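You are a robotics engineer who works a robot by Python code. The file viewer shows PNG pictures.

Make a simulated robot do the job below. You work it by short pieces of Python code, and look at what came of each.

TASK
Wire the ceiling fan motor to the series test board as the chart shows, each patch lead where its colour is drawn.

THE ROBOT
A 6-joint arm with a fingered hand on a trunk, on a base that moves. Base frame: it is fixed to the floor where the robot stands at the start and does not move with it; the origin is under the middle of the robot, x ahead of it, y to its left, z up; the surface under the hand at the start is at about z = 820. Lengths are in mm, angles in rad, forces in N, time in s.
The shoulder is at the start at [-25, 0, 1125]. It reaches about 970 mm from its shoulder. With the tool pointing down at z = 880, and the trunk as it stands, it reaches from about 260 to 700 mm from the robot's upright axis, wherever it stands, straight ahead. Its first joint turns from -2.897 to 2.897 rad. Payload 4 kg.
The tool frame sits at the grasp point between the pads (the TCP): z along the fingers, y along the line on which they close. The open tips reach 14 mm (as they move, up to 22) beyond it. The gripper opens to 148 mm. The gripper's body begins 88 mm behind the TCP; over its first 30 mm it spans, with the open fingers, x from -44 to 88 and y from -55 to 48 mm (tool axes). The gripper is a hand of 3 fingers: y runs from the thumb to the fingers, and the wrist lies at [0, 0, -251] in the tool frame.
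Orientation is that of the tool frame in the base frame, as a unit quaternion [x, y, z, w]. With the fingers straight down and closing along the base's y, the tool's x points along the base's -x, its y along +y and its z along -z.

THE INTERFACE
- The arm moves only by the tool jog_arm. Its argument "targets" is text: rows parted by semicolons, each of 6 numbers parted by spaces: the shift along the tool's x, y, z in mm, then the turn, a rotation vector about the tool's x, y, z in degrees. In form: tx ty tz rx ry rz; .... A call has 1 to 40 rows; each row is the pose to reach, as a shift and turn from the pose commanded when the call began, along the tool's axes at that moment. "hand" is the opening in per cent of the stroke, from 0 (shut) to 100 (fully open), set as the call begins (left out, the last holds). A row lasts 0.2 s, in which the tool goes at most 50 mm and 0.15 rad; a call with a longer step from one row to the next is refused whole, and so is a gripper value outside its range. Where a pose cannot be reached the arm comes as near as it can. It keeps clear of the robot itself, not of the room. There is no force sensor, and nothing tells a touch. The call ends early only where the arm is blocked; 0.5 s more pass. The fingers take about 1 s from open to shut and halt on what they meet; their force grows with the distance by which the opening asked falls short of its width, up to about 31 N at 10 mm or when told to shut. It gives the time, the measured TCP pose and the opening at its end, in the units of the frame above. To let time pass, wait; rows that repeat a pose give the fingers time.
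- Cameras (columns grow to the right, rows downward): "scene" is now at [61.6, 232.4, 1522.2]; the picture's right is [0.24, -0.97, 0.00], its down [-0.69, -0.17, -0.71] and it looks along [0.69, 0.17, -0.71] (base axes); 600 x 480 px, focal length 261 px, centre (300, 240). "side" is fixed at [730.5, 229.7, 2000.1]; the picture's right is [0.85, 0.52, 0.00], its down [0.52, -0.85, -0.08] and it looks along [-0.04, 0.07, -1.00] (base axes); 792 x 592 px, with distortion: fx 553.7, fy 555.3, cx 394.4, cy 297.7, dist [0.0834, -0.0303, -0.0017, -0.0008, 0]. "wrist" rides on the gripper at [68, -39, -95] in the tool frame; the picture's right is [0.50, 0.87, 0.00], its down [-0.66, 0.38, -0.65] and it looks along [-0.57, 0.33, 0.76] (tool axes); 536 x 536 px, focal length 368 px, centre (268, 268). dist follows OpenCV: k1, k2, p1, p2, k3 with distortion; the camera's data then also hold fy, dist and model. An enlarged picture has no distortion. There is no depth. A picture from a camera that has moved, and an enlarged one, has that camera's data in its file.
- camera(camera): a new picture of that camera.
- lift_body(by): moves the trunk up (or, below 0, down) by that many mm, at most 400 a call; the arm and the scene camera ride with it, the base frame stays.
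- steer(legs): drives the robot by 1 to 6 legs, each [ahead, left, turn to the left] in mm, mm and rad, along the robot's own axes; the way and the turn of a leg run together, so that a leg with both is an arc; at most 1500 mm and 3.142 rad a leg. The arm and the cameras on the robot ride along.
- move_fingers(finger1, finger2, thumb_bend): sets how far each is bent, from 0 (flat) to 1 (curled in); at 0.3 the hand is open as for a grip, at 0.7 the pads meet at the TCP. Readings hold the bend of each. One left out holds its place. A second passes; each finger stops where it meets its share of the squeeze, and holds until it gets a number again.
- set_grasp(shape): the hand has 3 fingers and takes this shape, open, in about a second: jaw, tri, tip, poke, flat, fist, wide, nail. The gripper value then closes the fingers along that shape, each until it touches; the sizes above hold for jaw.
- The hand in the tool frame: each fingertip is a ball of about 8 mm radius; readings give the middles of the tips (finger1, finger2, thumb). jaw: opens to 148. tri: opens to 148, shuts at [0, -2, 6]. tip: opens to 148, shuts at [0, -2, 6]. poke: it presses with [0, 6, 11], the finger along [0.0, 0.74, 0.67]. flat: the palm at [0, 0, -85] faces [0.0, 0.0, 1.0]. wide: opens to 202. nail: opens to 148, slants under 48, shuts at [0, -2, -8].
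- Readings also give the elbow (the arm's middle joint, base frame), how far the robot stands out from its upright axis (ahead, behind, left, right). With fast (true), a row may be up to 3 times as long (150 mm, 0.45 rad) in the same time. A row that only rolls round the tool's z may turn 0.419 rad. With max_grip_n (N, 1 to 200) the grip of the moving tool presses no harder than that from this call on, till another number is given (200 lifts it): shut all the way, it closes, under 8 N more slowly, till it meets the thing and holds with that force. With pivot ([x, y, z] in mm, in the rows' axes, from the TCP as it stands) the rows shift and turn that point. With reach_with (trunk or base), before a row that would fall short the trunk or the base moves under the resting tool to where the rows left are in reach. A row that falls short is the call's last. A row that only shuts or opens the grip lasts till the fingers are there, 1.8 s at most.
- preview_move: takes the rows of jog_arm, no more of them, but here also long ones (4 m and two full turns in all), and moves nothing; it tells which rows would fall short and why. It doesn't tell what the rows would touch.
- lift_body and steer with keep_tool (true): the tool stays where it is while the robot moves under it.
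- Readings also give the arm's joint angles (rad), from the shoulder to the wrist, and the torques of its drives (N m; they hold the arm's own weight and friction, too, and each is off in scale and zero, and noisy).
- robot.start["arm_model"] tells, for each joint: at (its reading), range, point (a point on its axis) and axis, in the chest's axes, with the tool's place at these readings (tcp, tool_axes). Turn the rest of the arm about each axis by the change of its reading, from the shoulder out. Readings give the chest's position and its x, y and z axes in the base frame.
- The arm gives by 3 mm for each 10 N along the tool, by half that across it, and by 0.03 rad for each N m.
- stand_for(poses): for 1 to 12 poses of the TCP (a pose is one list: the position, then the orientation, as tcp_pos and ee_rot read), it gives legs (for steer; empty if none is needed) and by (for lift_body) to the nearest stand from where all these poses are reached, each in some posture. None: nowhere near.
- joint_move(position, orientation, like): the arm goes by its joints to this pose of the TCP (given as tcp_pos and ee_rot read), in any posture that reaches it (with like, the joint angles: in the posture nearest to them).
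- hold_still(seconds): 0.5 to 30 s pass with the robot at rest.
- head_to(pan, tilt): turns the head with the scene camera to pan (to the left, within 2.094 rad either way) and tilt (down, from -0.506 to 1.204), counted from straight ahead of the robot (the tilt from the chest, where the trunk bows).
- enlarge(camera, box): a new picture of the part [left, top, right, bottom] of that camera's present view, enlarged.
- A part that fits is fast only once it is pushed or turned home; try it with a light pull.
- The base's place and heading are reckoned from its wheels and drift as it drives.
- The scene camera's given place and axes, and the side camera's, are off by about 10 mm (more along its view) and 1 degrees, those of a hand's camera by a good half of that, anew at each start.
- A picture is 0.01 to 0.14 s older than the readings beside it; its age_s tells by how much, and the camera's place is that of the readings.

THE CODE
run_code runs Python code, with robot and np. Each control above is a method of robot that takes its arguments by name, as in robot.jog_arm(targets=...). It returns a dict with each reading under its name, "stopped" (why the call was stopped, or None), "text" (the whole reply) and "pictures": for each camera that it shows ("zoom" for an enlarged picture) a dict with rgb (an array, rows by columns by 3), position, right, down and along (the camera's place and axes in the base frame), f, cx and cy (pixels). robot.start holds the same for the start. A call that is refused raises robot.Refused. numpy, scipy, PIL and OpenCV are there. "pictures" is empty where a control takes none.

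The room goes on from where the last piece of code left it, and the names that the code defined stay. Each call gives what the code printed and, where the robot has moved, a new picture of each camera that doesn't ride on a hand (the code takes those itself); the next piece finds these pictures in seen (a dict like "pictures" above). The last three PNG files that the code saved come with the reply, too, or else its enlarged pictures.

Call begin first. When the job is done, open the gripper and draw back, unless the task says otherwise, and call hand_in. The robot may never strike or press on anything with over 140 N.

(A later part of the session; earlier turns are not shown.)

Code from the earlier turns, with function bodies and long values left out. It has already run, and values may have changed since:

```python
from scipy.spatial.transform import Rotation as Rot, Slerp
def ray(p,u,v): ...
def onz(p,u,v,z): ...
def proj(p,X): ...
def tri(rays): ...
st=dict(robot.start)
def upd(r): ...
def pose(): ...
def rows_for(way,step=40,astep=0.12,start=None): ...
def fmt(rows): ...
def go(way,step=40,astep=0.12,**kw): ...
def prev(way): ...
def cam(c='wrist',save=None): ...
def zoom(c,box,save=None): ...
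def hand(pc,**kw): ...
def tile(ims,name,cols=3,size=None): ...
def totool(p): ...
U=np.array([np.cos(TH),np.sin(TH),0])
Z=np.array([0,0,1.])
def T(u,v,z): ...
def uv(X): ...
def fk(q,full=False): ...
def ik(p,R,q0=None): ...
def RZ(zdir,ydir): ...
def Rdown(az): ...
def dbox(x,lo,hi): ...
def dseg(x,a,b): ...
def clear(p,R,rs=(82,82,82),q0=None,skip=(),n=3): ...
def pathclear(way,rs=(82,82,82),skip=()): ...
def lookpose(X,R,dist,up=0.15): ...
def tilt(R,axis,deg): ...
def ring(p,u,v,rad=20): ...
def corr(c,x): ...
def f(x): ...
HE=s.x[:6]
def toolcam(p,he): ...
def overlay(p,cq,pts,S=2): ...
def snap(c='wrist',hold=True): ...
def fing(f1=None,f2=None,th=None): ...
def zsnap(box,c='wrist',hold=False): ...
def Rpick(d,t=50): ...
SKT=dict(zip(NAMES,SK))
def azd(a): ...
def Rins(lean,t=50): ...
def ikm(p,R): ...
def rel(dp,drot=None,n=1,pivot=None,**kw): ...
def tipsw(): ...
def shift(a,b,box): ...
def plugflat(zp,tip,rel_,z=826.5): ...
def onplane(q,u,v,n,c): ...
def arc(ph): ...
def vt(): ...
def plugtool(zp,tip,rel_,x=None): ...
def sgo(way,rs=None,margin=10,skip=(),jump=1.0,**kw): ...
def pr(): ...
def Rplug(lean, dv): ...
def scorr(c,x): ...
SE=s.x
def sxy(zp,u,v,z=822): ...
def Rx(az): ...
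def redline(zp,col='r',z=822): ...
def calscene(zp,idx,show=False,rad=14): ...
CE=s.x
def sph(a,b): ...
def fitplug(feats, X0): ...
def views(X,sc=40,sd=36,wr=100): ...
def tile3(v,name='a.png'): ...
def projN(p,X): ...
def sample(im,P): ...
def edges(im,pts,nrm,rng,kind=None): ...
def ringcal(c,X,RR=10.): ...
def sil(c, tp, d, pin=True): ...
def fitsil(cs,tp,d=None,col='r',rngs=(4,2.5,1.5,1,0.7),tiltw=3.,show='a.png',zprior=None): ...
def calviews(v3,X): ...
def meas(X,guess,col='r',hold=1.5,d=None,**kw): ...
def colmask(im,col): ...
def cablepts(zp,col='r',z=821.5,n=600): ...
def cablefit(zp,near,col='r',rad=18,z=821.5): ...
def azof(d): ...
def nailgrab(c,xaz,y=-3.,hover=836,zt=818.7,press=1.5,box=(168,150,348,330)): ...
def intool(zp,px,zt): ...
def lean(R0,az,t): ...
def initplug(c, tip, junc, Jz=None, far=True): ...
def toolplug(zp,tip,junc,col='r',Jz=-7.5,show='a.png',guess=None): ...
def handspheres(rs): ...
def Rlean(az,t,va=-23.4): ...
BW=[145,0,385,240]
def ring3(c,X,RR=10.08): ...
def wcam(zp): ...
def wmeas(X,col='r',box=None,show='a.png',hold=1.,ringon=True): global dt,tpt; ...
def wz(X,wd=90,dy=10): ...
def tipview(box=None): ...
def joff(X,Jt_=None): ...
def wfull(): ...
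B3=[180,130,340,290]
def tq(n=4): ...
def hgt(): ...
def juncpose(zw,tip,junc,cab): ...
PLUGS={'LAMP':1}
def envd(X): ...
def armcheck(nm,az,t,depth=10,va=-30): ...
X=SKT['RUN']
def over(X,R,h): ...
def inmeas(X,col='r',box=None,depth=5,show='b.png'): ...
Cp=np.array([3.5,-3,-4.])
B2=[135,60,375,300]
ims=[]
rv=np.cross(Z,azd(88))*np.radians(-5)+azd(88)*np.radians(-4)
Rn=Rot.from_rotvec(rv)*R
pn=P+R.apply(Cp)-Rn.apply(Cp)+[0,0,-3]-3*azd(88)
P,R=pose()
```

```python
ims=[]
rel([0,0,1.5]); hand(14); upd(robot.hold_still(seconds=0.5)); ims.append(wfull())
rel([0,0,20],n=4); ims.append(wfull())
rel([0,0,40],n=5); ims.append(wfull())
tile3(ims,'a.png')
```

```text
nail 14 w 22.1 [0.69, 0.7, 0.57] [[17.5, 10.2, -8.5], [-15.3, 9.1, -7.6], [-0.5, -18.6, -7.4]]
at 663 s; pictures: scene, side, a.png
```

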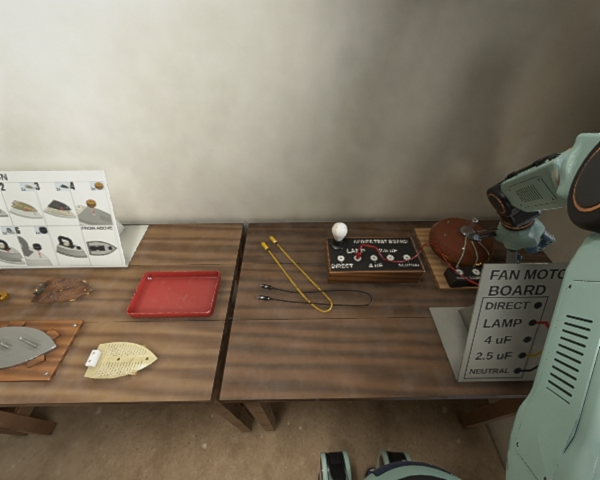

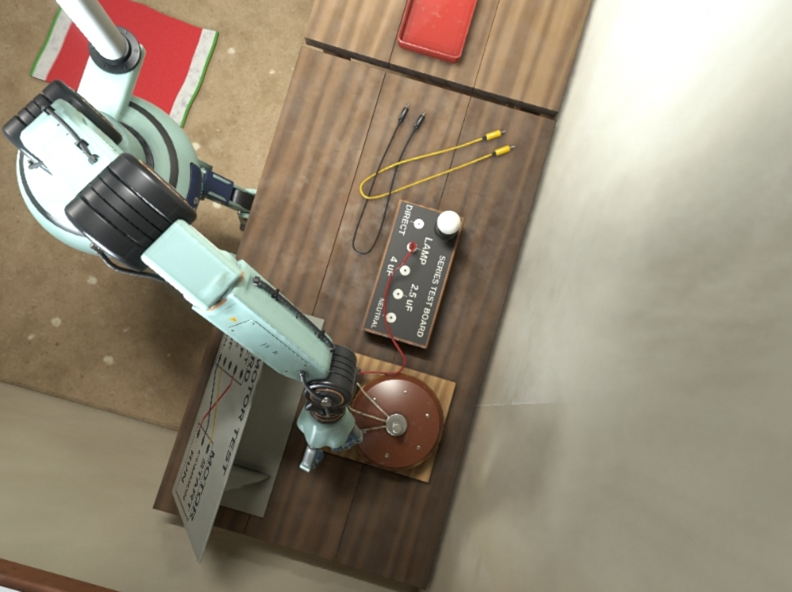

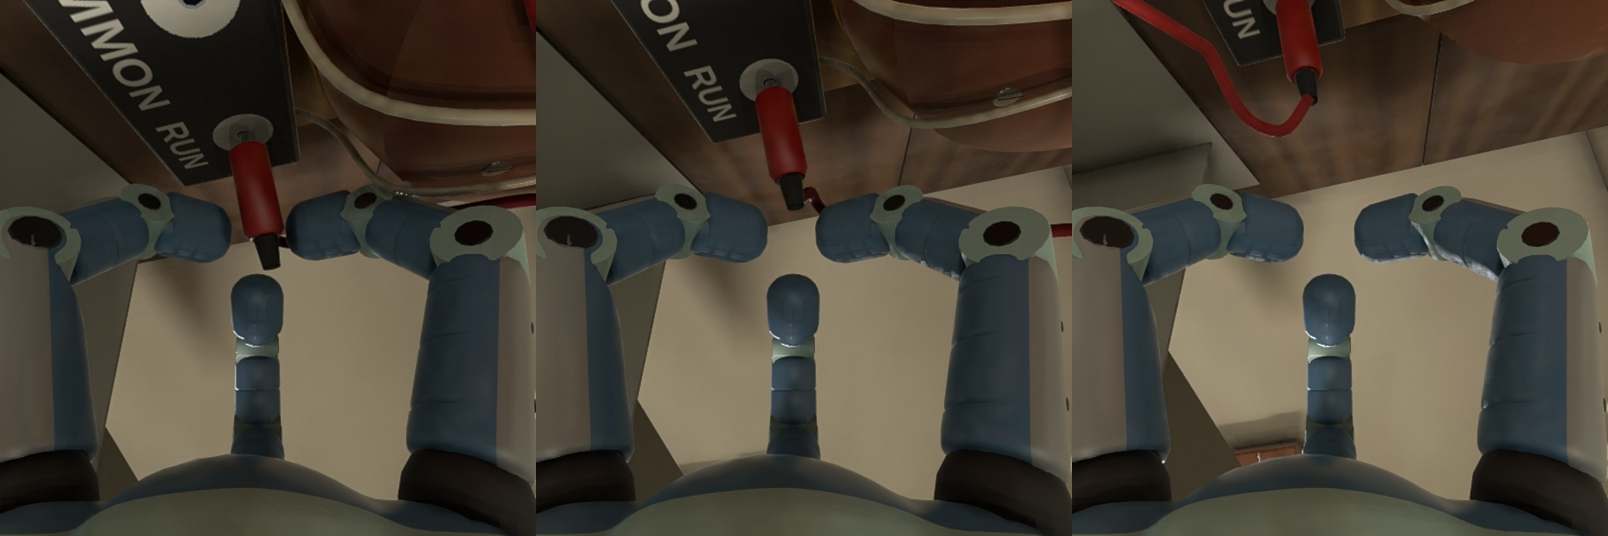

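```python
P,R=pose()
RV=Rx(60)
sgo([(P+[0,0,50],R),(X+[0,0,170]+5*U,RV)],step=20,astep=0.08,margin=8)
print(clear(*pose(),(82,82,82),np.array(st['joint angles']),n=4)[2])
upd(robot.set_grasp(shape='tip')); hand(22,max_grip_n=200)
for xaz in range(0,180,15):
    print(xaz,clear(X+[0,0,24],Rx(xaz),(23,23,23),np.array(st['joint angles']),n=6,skip=('tip',))[2])
tile3([wfull(),zsnap([160,20,360,220])],'a.png')
```

```text
check ((72.1, 'body', 'chart'), np.float64(0.0), np.float64(0.41), [0.62, 0.71, 0.0, 1.04, 0.08, 1.28, -0.12])
at [ 736.9   18.1 1039.7] err [-1.1 -0.3  0.6] ang 0.003 w 21.7 q [0.616, 0.712, 0.0, 1.038, 0.077, 1.285, -0.119]
[(45.7, 'kn', 'chart'), (50.3, 'mid', 'chart'), (54.9, 'dj', 'chart'), (64.6, 'prox', 'chart')]
tip 22 w 32.1 [0.62, 0.62, 0.61] [[19.1, 12.3, 5.1], [-19.3, 11.1, 5.1], [-0.2, -23.9, 5.7]]
0 [(4.8, 'dj', 'motor'), (10.3, 'dj', 'motor'), (11.8, 'mid', 'motor'), (14.2, 'dj', 'wire'), (15.9, 'dj', 'wire'), (16.6, 'dj', 'block')]
15 [(-1.6, 'dj', 'motor'), (4.7, 'mid', 'motor'), (6.2, 'dj', 'wire'), (11.2, 'mid', 'wire'), (14.6, 'kn', 'motor'), (16.6, 'dj', 'block')]
30 [(-6.6, 'dj', 'motor'), (-2.4, 'dj', 'wire'), (1.5, 'mid', 'motor'), (1.7, 'mid', 'wire'), (9.3, 'kn', 'wire'), (12.0, 'kn', 'motor')]
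45 [(-9.9, 'dj', 'wire'), (-9.5, 'dj', 'motor'), (-5.5, 'mid', 'wire'), (0.3, 'mid', 'motor'), (3.5, 'kn', 'wire'), (10.4, 'kn', 'motor')]
60 [(-9.2, 'dj', 'motor'), (-2.0, 'dj', 'wire'), (-0.2, 'mid', 'wire'), (0.1, 'mid', 'motor'), (5.7, 'kn', 'wire'), (10.3, 'kn', 'motor')]
75 [(-7.5, 'dj', 'motor'), (1.2, 'mid', 'motor'), (6.8, 'dj', 'wire'), (9.6, 'mid', 'wire'), (11.5, 'kn', 'motor'), (12.0, 'kn', 'wire')]
90 [(-3.0, 'dj', 'motor'), (3.6, 'mid', 'motor'), (7.9, 'mid', 'wire'), (10.2, 'dj', 'wire'), (10.6, 'kn', 'wire'), (13.9, 'kn', 'motor')]
105 [(3.2, 'dj', 'motor'), (9.9, 'mid', 'motor'), (10.6, 'dj', 'wire'), (11.2, 'mid', 'wire'), (12.0, 'dj', 'motor'), (14.0, 'kn', 'wire')]
120 [(4.8, 'dj', 'motor'), (10.3, 'dj', 'motor'), (11.8, 'mid', 'motor'), (14.2, 'dj', 'wire'), (15.9, 'dj', 'wire'), (16.6, 'dj', 'block')]
135 [(-1.6, 'dj', 'motor'), (4.7, 'mid', 'motor'), (6.2, 'dj', 'wire'), (11.2, 'mid', 'wire'), (14.6, 'kn', 'motor'), (16.6, 'dj', 'block')]
150 [(-6.6, 'dj', 'motor'), (-2.4, 'dj', 'wire'), (1.5, 'mid', 'motor'), (1.7, 'mid', 'wire'), (9.3, 'kn', 'wire'), (12.0, 'kn', 'motor')]
165 [(-9.9, 'dj', 'wire'), (-9.5, 'dj', 'motor'), (-5.5, 'mid', 'wire'), (0.3, 'mid', 'motor'), (3.5, 'kn', 'wire'), (10.4, 'kn', 'motor')]
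at 670 s; pictures: scene, side, a.png
```

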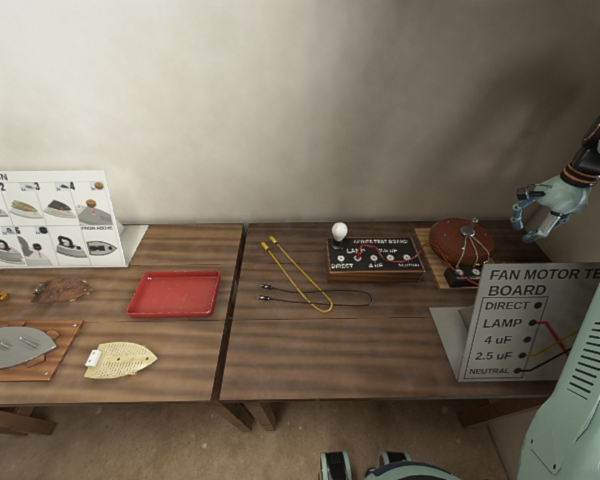

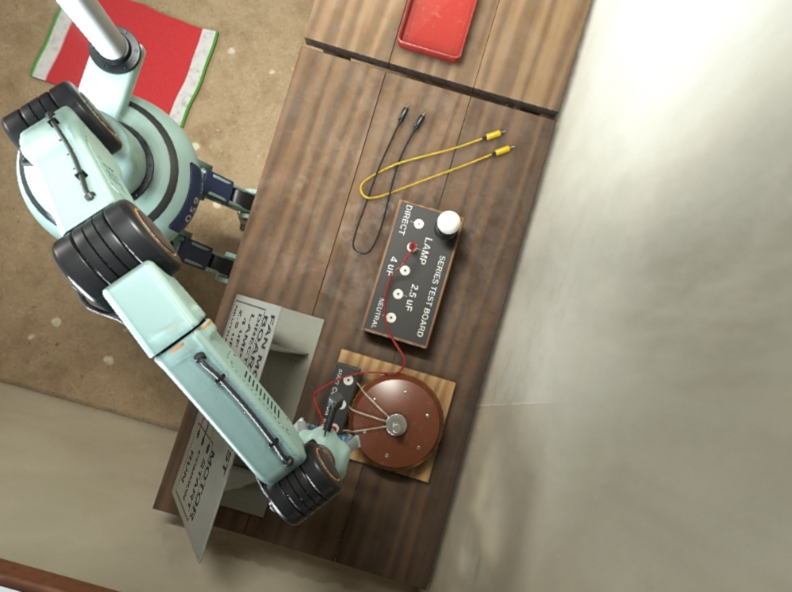

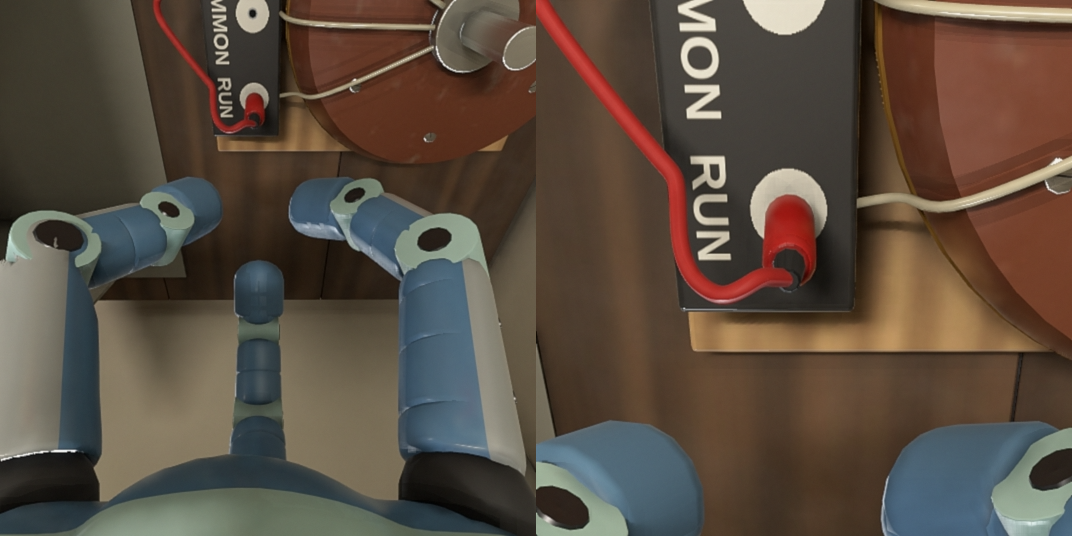

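```python
hand(19)
RV=Rx(122)
print(clear(X+[0,0,31],RV,(21,21,21),np.array(st['joint angles']),n=6,skip=('tip',))[2],clear(X+[0,0,22],RV,(12,12,12),np.array(st['joint angles']),n=6,skip=('tip',))[2])
sgo([(X+[0,0,150],RV),(X+[0,0,85],RV)],step=15,margin=5)
def ringtool(X,box=BW):
    zw=zsnap(box,hold=True); c=wcam(zw); Xr=ring3(c,X); P,R=pose(); t=R.inv().apply(Xr-P); print('ring in tool',t); return t,zw
t,zw=ringtool(X); tile3([wfull(),zw],'a.png')
```

```text
tip 19 w 26.3 [0.64, 0.64, 0.63] [[16.8, 9.4, 4.9], [-16.7, 9.8, 4.6], [0.3, -19.3, 6.4]]
[(8.4, 'dj', 'motor'), (14.5, 'dj', 'wire'), (15.3, 'dj', 'motor'), (15.6, 'mid', 'motor'), (20.0, 'dj', 'wire'), (21.0, 'mid', 'wire')] [(6.7, 'dj', 'motor'), (9.7, 'dj', 'wire'), (11.6, 'dj', 'motor'), (12.2, 'mid', 'motor'), (14.6, 'dj', 'block'), (14.6, 'dj', 'block')]
check ((36.2, 'cam', 'chart'), np.float64(0.0), np.float64(0.22), [0.61, 0.78, 0.0, 1.17, 0.09, 1.09, -1.21])
at [734.8  16.7 952.1] err [ 1.7 -0.4 -2. ] ang 0.004 w 27.4 q [0.611, 0.784, 0.0, 1.161, 0.084, 1.091, -1.204]
ring off [-0.8 -0.4  2.7] n 44 med 0.006
ring in tool [ 1.3 -1.6 80.8]
at 674 s; pictures: scene, side, a.png
```

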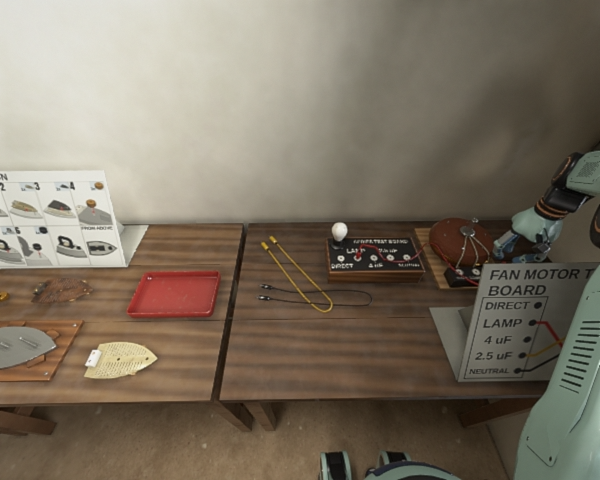

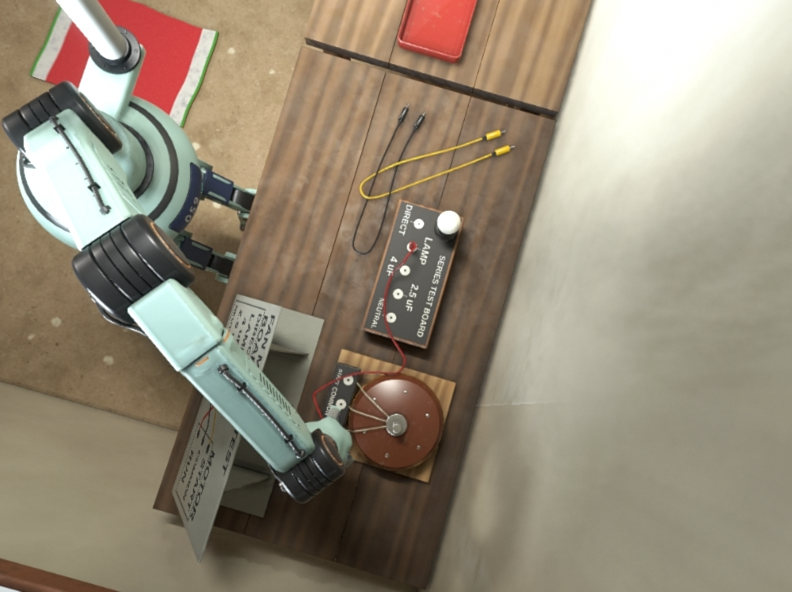

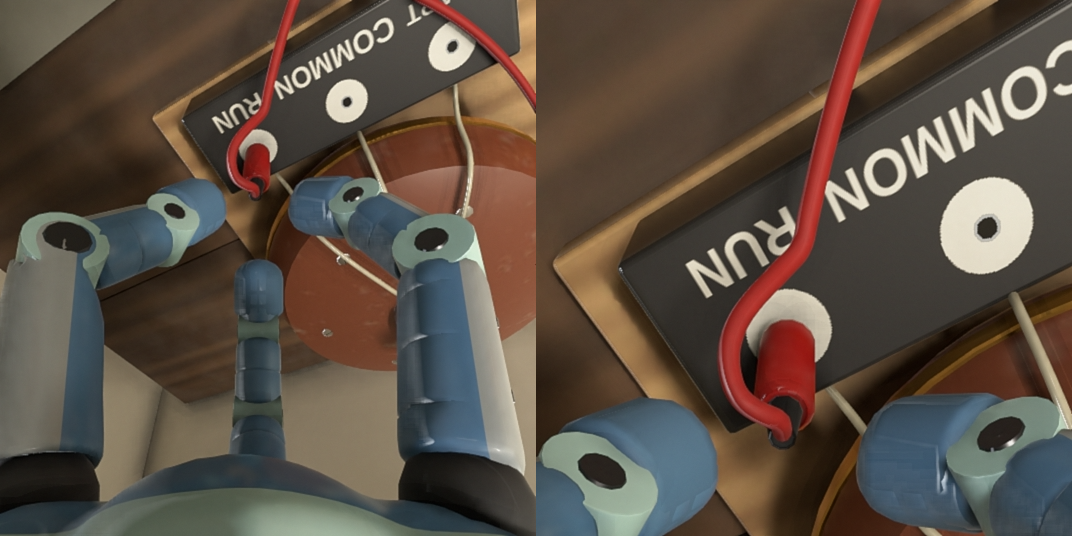

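```python
P,R=pose(); rel(R.apply([0.0,-1.0,0])+[0,0,-24],n=5); ims=[wfull()]
rel([0,0,-23],n=5); t,zw=ringtool(X,B3); ims+=[wfull(),zw]; print(st['joint torques']); pr()
tile3(ims,'a.png')
```

```text
ring off [-1.2 -0.   2.1] n 40 med 0.054
ring in tool [ 1.2 -0.9 35.2]
[1.52, -24.81, -0.25, -6.73, -0.03, -0.03, -0.09]
[ 713.  -172.4  906.4] [[18.8, 10.6, 6.9], [-19.5, 11.1, 6.3], [0.0, -21.8, 5.9]] [899.5 900.1 900.5] 27.6
at 677 s; pictures: scene, side, a.png
```

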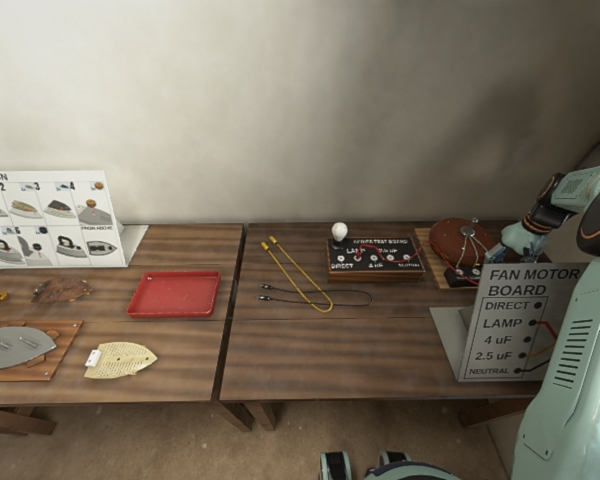

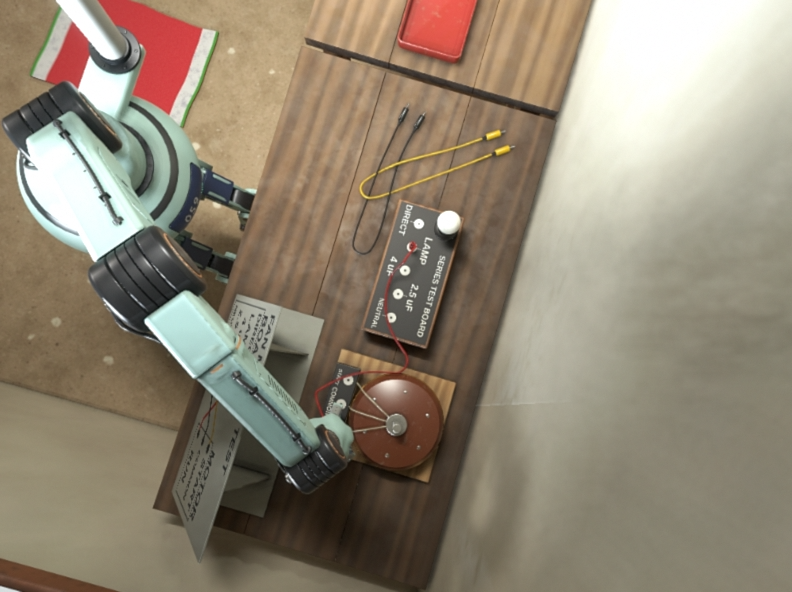

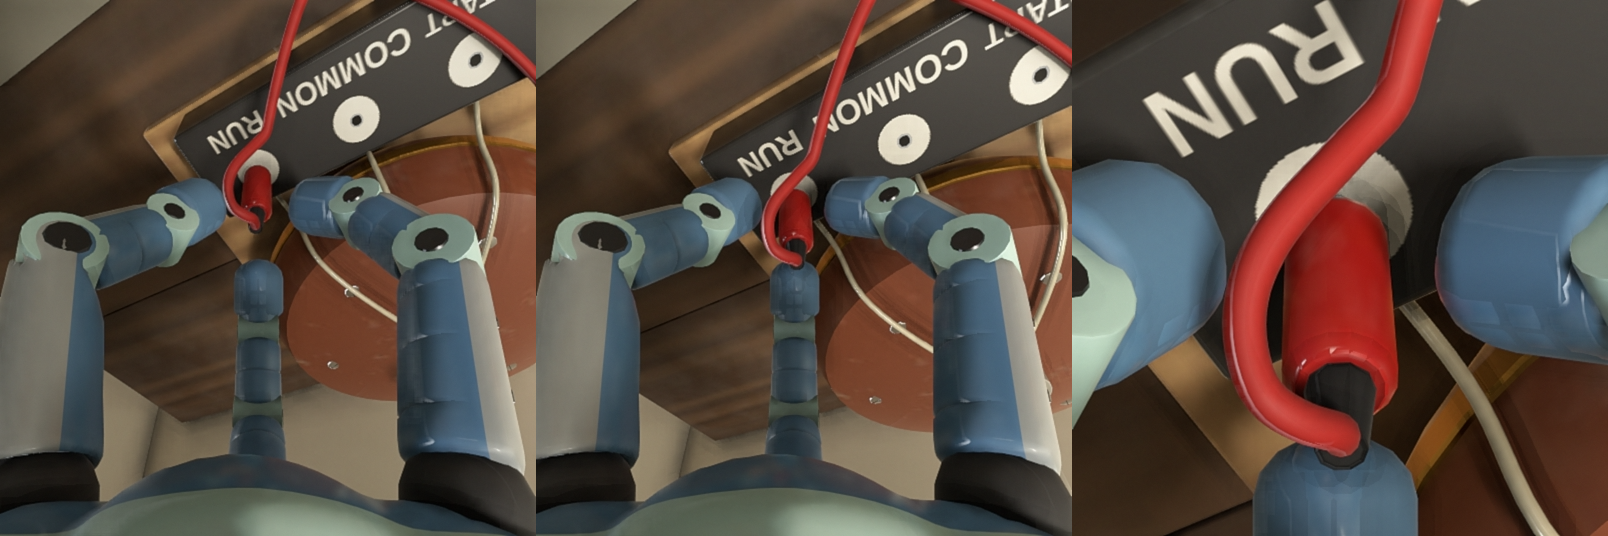

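```python
def ringat(Xo,wd=140):
    f_=wfull(); px=proj(corr(f_,HE),Xo); x0=min(max(0,px[0]-wd/2),536-wd); y0=min(max(0,px[1]-wd/2),536-wd)
    zw=zsnap([x0,y0,x0+wd,y0+wd],hold=True); c=wcam(zw)
    import io,contextlib
    with contextlib.redirect_stdout(io.StringIO()): Xr=ring3(c,Xo)
    P,R=pose(); return R.inv().apply(Xr-P)
def seat(Xo,steps,box=B3):
    ims=[]
    for dz in steps:
        rel([0,0,dz]); h=ringat(Xo); print(dz,h,st['joint torques'][:4]); ims.append(zsnap(box))
    return ims
P,R=pose(); rel(R.apply([1.0,-0.7,0])+[0,0,-3]); print(ringat(SKT['COMMON']),st['joint torques'][:4])
hand(0,max_grip_n=25); print(ringat(SKT['COMMON']),st['joint torques'][:4])
ims=seat(SKT['COMMON'],[-2.5,-2.5,-2.5,-2,-2,-2])
tile(ims,'a.png',3,size=400)
```

```text
[42.7 26.1 33. ] [2.0, -24.13, -0.34, -6.65]
tip 0 w 7.6 [0.68, 0.68, 0.69] [[11.3, 6.7, 4.8], [-10.8, 4.9, 5.0], [-0.5, -8.0, 4.9]]
[42.5 26.5 32. ] [0.22, -25.95, 0.01, -7.55]
-2.5 [42.4 26.5 31.5] [0.1, -22.95, -0.07, -5.65]
-2.5 [42.4 26.5 31.1] [-0.12, -20.54, -0.77, -4.79]
-2.5 [42.5 26.5 30.6] [-0.84, -17.73, 0.04, -3.5]
-2 [42.9 26.8 30. ] [-0.93, -15.49, -0.34, -2.71]
-2 [42.7 26.6 29.3] [-1.92, -13.89, -0.19, -2.11]
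-2 [42.9 26.7 28.5] [-2.85, -12.44, -0.26, -1.56]
at 687 s; pictures: scene, side, a.png
```

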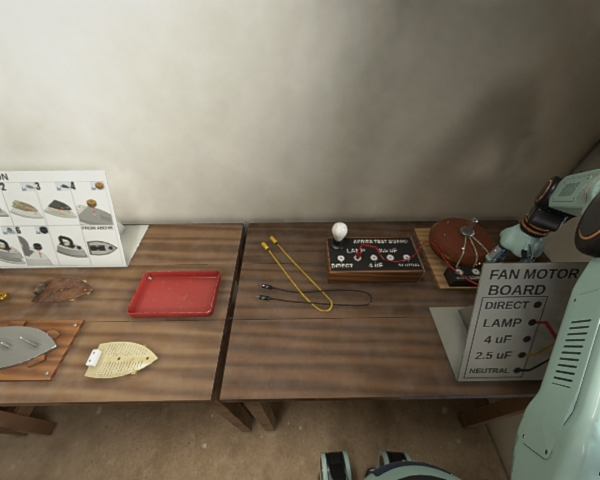

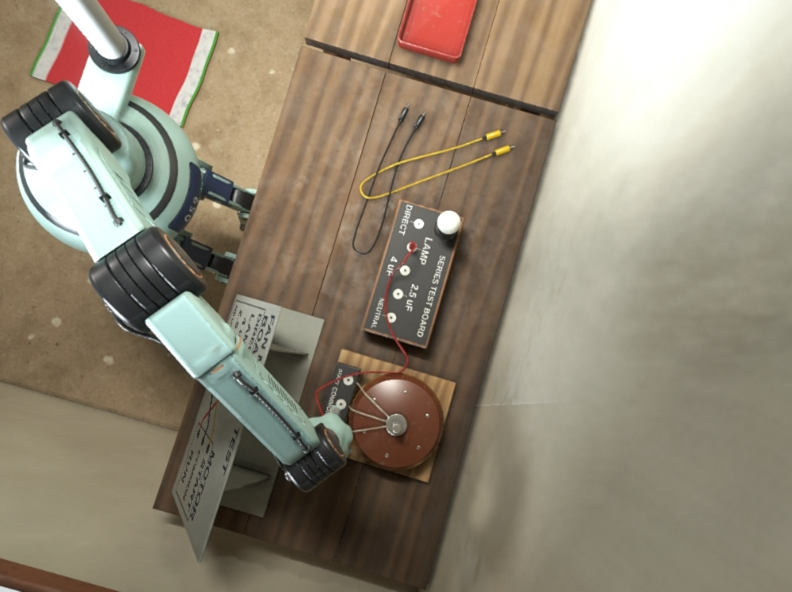

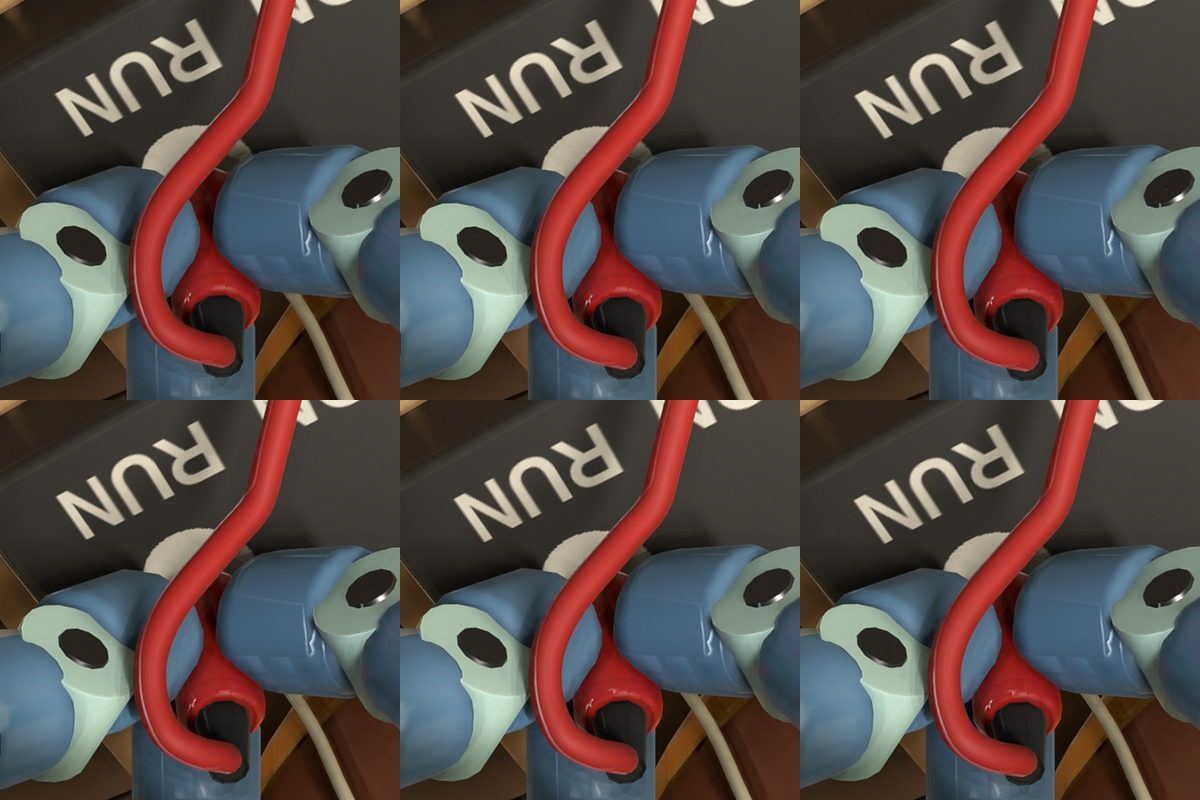

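```python
pr(); ims=[zsnap(B3)]
for i in range(2):
    P,R=pose(); v_=R.apply([-0.4,-1.5,0]); v_[2]=0; rel(v_); print(ringat(SKT['COMMON']),st['joint torques'][:4]); pr(); ims.append(zsnap(B3))
tile3(ims,'a.png')
```

```text
[ 710.6 -172.5  896.9] [[11.3, 6.7, 4.8], [-9.7, 4.7, 4.9], [-0.5, -8.0, 4.9]] [892. 892. 892.] 8.1
[43.1 27.3 24.4] [0.16, -17.37, 0.24, -3.83]
[ 710.6 -173.4  895.2] [[11.3, 6.7, 4.8], [-9.7, 4.7, 4.9], [-0.5, -8.0, 4.9]] [890.4 890.3 890.3] 8.0
[43.2 27.9 24.3] [1.68, -18.62, -0.41, -3.93]
[ 710.1 -173.9  895.1] [[11.3, 6.7, 4.8], [-9.7, 4.7, 4.9], [-0.5, -8.0, 4.9]] [890.3 890.2 890.2] 8.0
at 689 s; pictures: scene, side, a.png
```

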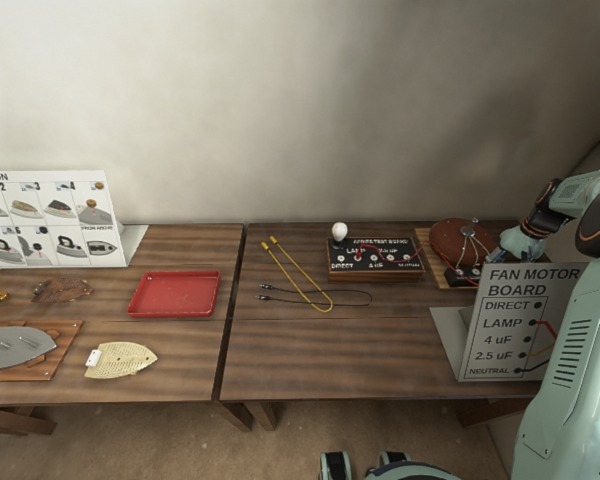

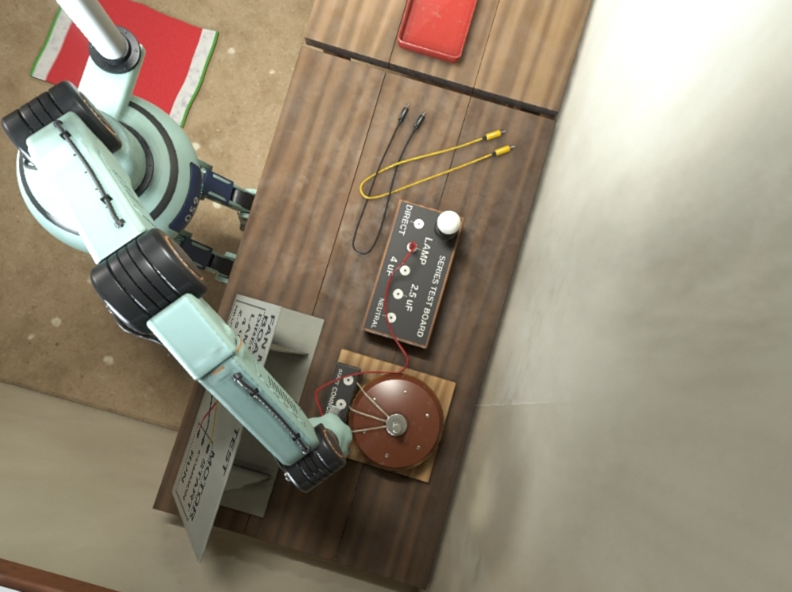

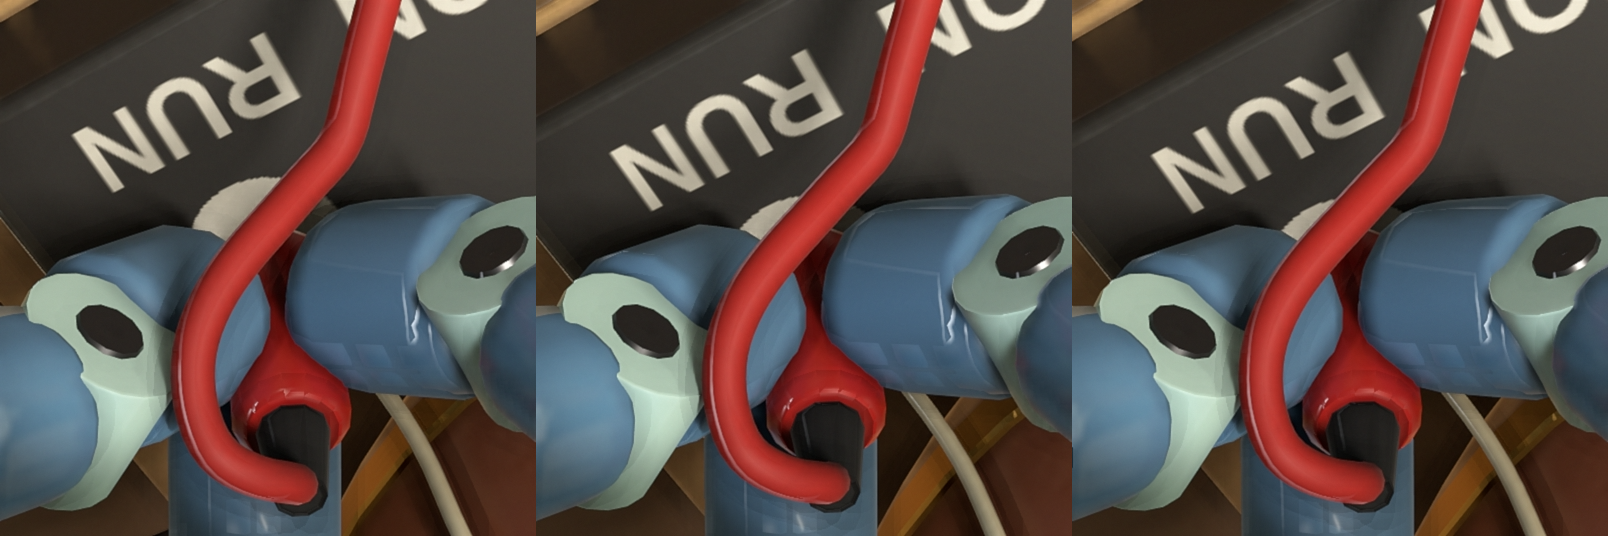

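```python
ims=seat(SKT['COMMON'],[-2,-2,5,3,2,-5,-2,5])
hand(19); a=zsnap(B3,hold=True)
rel([0,0,65],n=8); tile3([a,wfull()],'a.png')
```

```text
-2 [43.1 28.1 24. ] [1.57, -16.55, 0.02, -3.3]
-2 [43.5 28.2 23.8] [1.71, -14.05, -0.51, -2.7]
5 [43.3 28.2 24.3] [1.1, -20.46, 0.33, -4.78]
3 [43.  28.5 24.5] [2.43, -22.5, -0.1, -5.36]
2 [43.1 28.3 25.1] [2.5, -25.09, 0.02, -6.94]
-5 [43.3 28.5 24.3] [1.93, -20.46, -0.33, -5.62]
-2 [43.4 28.5 24. ] [1.46, -18.14, -0.46, -4.46]
5 [43.1 28.8 24.6] [2.28, -22.49, -0.13, -5.81]
tip 19 w 28.3 [0.62, 0.62, 0.63] [[19.3, 10.7, 5.8], [-19.2, 11.0, 6.4], [0.0, -22.3, 7.0]]
at 700 s; pictures: scene, side, a.png
```

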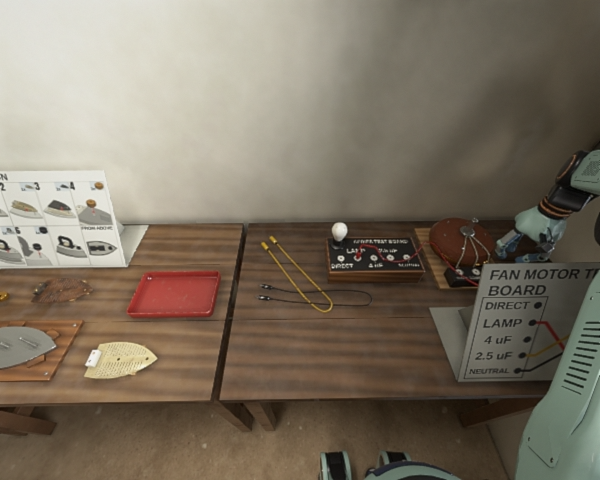

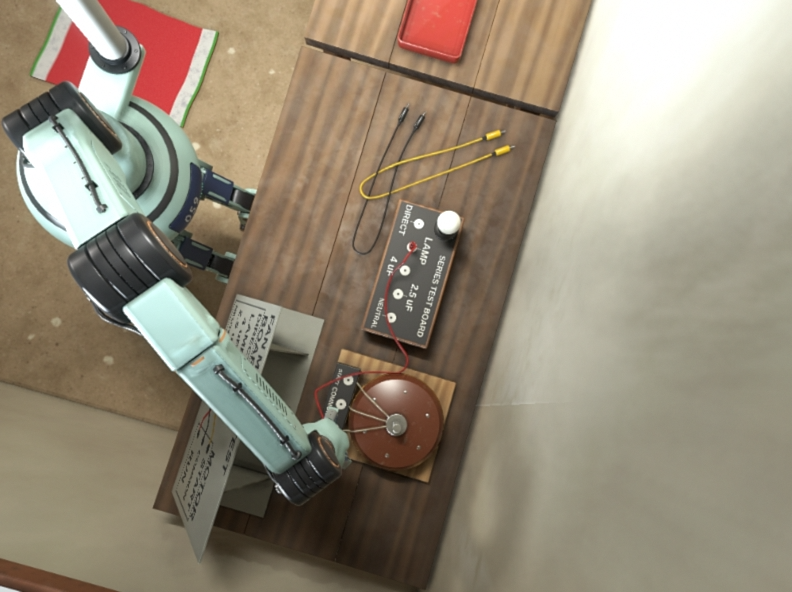

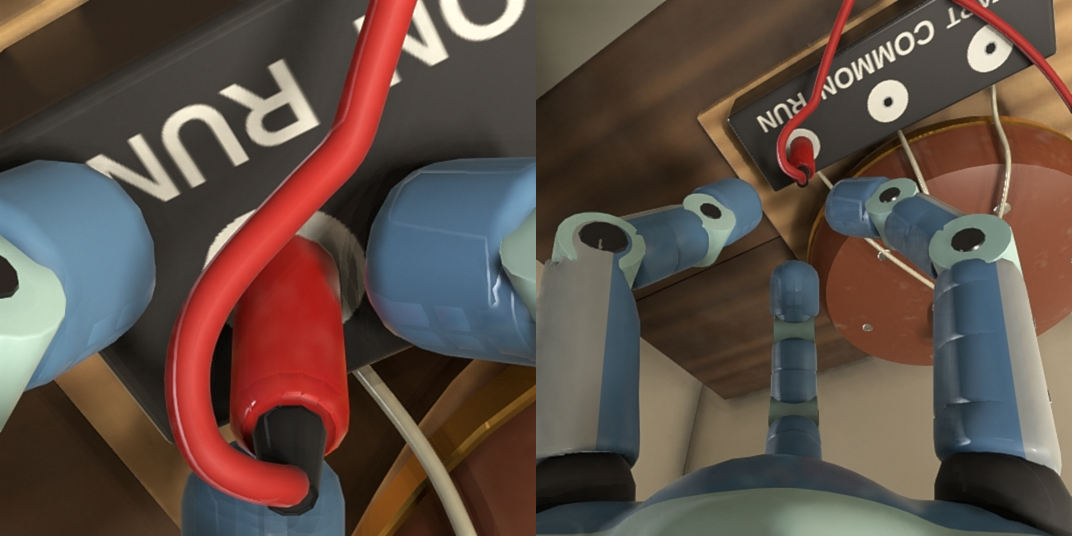

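```python
PLUGS['RUN']=1
P,R=pose()
sgo([(P+[0,0,80],R),(T(720,0,1060),Rx(100)),(T(690,200,1060),Rx(80))],step=25)
upd(robot.set_grasp(shape='nail'))
zw=zsnap([0,130,400,530],hold=True); hand(17)
sgo([(T(640,420,1060),Rx(80))],step=25)
zs=zsnap([290,225,450,445],'side'); zc=zsnap([340,215,500,310],'scene')
tile3([zs,zc,zw],'a.png')
```

```text
check ((28.9, 'cam', 'chart'), np.float64(0.0), np.float64(0.17), [-0.03, 0.28, 0.0, 1.68, -0.0, 1.04, 0.2])
at [ 612.3  369.9 1061.2] err [-3.1 -0.8  1.2] ang 0.006 w 27.7 q [-0.024, 0.279, 0.0, 1.689, -0.002, 1.044, 0.194]
nail 17 w 24.9 [0.7, 0.69, 0.57] [[15.6, 10.4, -9.2], [-17.3, 10.2, -9.8], [-0.1, -20.7, -7.9]]
check ((134.9, 'dj', 'bulb'), np.float64(0.0), np.float64(0.11), [-0.5, 0.31, 0.0, 1.66, -0.07, 1.05, 0.7])
at [ 511.9  570.9 1057. ] err [ 1.4  0.5 -3. ] ang 0.006 w 24.9 q [-0.499, 0.318, 0.0, 1.66, -0.077, 1.051, 0.703]
at 712 s; pictures: scene, side, a.png
```

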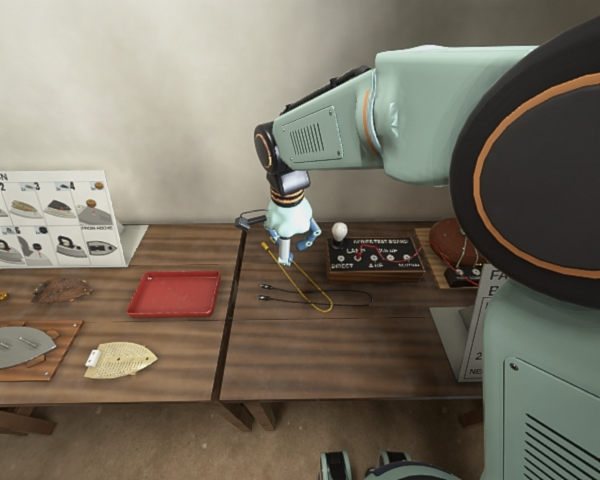

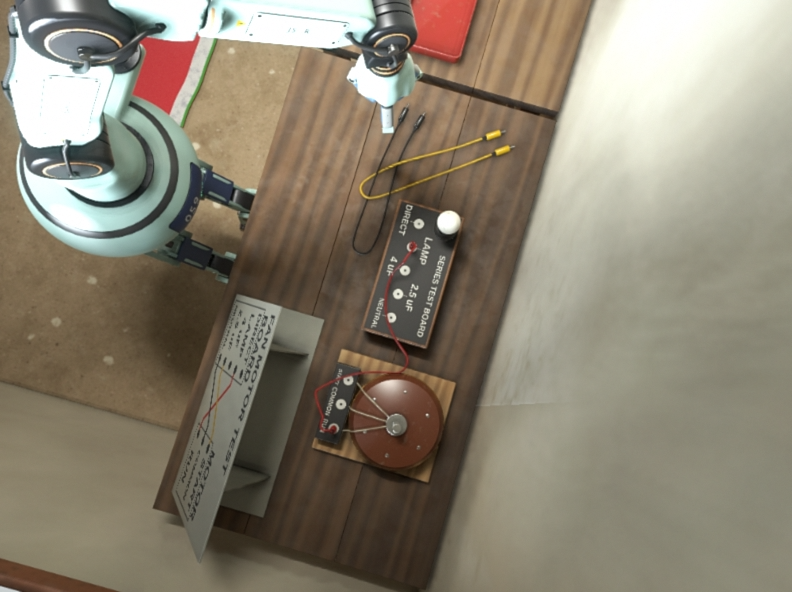

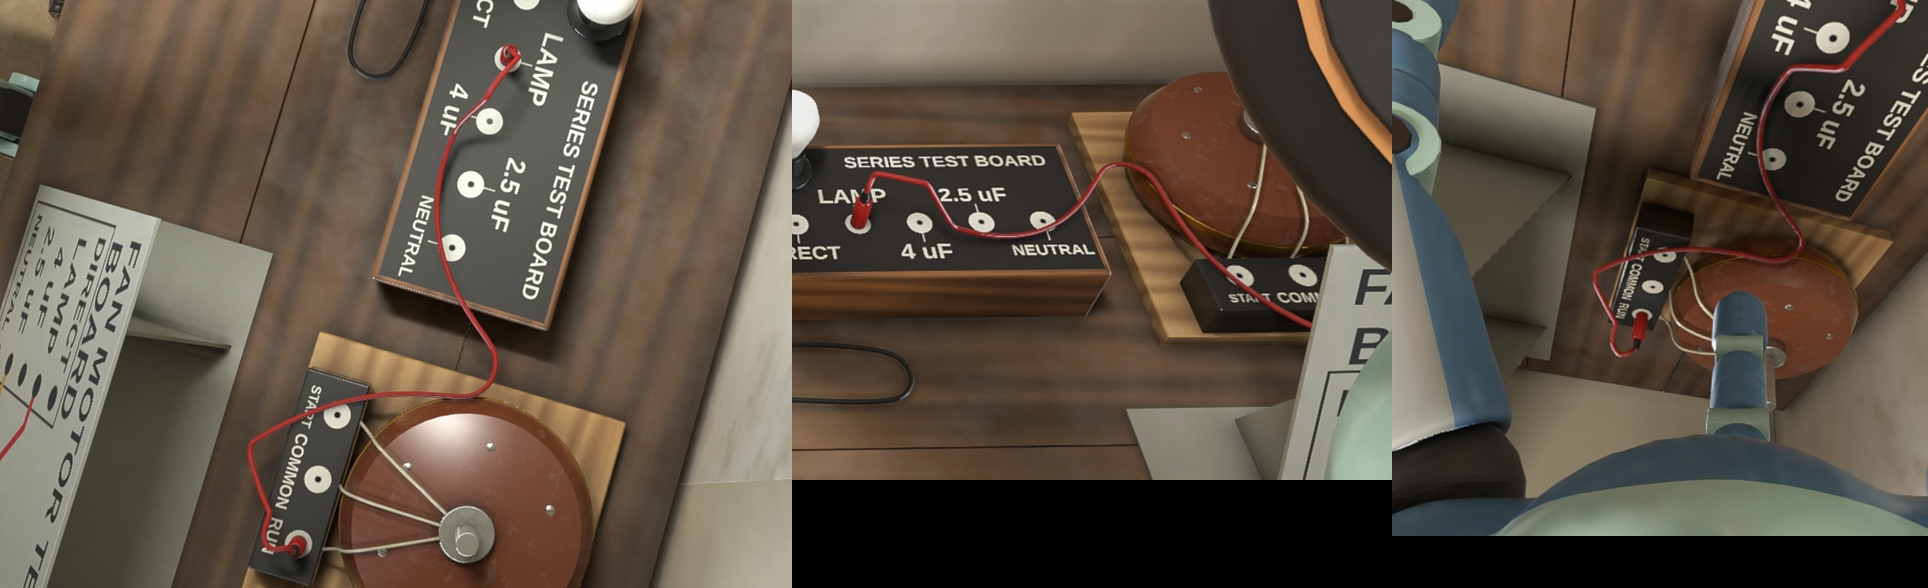

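```python
cs_=scorr(zs,SE); cc=scorr(zc,CE); cw=corr(zw,HE)
def curve3(cA,pa,cB,pbs):
    # point pa in camera A against a polyline pbs in camera B
    best=None
    for a,b in zip(pbs[:-1],pbs[1:]):
        for t in np.linspace(0,1,40):
            p=np.array(a)*(1-t)+np.array(b)*t; o1,d1=ray(cA,*pa); o2,d2=ray(cB,*p); n=np.cross(d1,d2); e=abs((o2-o1)@n)/np.linalg.norm(n)
            if best is None or e<best[0]: best=(e,tri([(o1,d1),(o2,d2)])[0])
    return best[1]
sc_poly=[(85,175),(135,184),(163,226),(200,235),(240,232),(275,214),(300,186),(315,169),(335,165),(357,177),(400,225),(440,272),(480,303),(518,326)]
for pa in [(487,98),(456,133),(440,190),(441,245),(462,295),(485,335),(494,365),(487,387),(470,396),(400,396),(340,403),(300,419)]:
    rng=sc_poly[:8] if pa[1]<340 else sc_poly[6:]
    print(pa,uv(curve3(cs_,pa,cc,rng)))
print(uv(tri([ray(cs_,251,443),ray(cw,206,273)])[0]))
```

```text
(487, 98) [752.6 181.1 937.7]
(456, 133) [737.4 154.4 904.3]
(440, 190) [738.  111.2 892.7]
(441, 245) [750.6  72.1 890.7]
(462, 295) [776.4  41.2 881.2]
(485, 335) [801.7  17.5 874. ]
(494, 365) [814.3  -2.  882.4]
(487, 387) [814.1 -19.1 880.9]
(470, 396) [803.8 -29.2 880.6]
(400, 396) [753.8 -44.  882.7]
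(340, 403) [712.2 -62.2 876.5]
(300, 419) [686.8 -82.5 873.1]
[ 658.2 -109.9  874.5]
at 712 s; pictures: none, as the robot has not moved
```

```python
R=Rx(72); c=T(764,54.5,886); p=c-R.apply([0,-1,0])
sgo([(T(700,200,1040),R),(np.r_[p[:2],980],R),(np.r_[p[:2],905],R)],step=25,margin=5)
zq=zsnap([148,110,368,330],hold=True); tile3([wfull(),zq],'a.png')
ct=corr(zq,HE)
pts=cablepts(zq,'r',885.5); c2,d2=cablefit(zq,c,'r',12,885.5); P,R=pose(); print(R.inv().apply(c2-P))
```

```text
check ((25.0, 'dj', 'board'), np.float64(0.0), np.float64(0.15), [0.23, 0.71, 0.0, 1.42, 0.04, 0.88, 0.06])
at [725.5 247.5 906.3] err [ 0.2 -1.5  1.3] ang 0.007 w 24.9 q [0.234, 0.707, 0.0, 1.424, 0.047, 0.881, 0.045]
cable at [764.1  54.6 885.5] az 128.7 120
[ 1.5 -1.5 20.7]
at 717 s; pictures: scene, side, a.png
```

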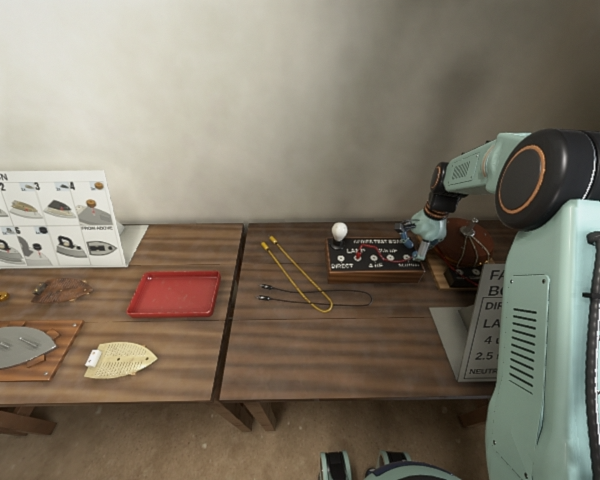

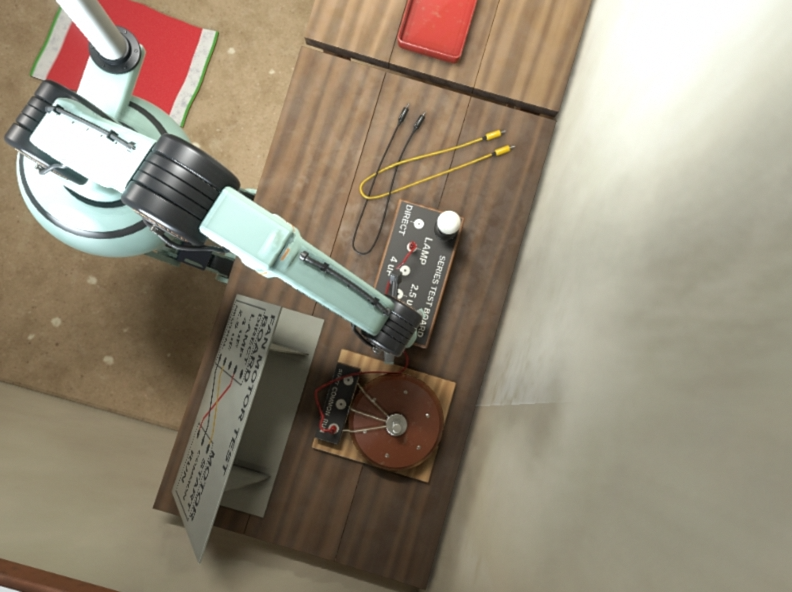

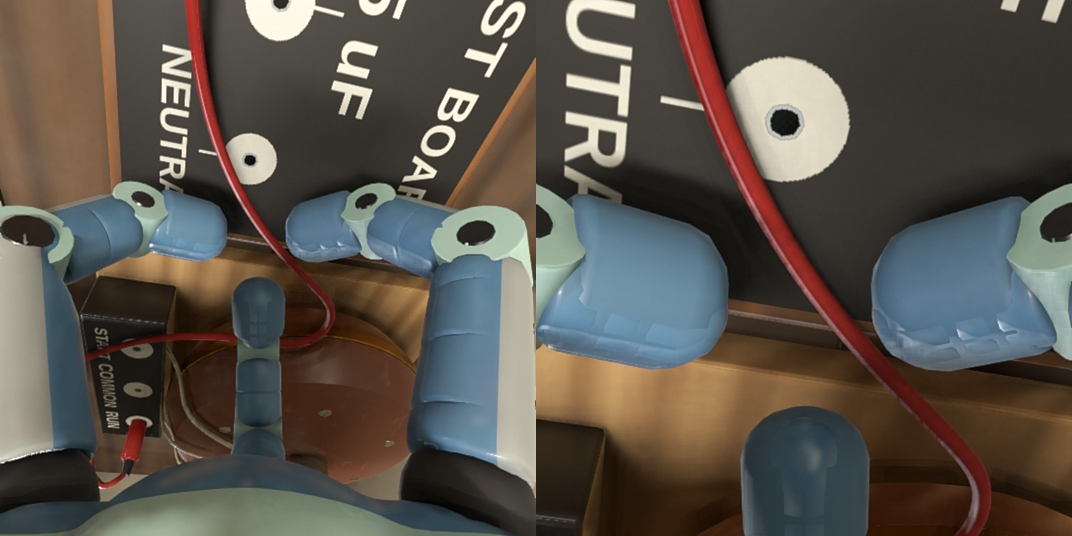

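```python
t,_=ringtool(SKT['NEUTRAL'],[148,60,368,280])
rel([0,0,-(t[2]-0.2)],n=4); hand(0,max_grip_n=5); upd(robot.hold_still(seconds=0.5)); ims=[wfull()]
P,R=pose()
rel([0,0,40],n=5); ims.append(wfull())
go([(T(735,60,965),R),(T(690,70,965),R)],step=10); ims.append(wfull())
tile3(ims,'a.png')
```

```text
ring off [-1.3  0.8  1.5] n 59 med 0.04
ring in tool [ 17.7 -13.7  23.9]
nail 0 w 6.1 [0.73, 0.73, 0.62] [[9.5, 4.8, -7.6], [-10.3, 6.9, -7.5], [0.4, -11.8, -6.9]]
at [647.4 245.  965.9] err [-1.4 -0.   0.9] ang 0.002 w 1.3 q [0.239, 0.44, 0.0, 1.74, 0.049, 0.829, 0.044]
at 724 s; pictures: scene, side, a.png
```

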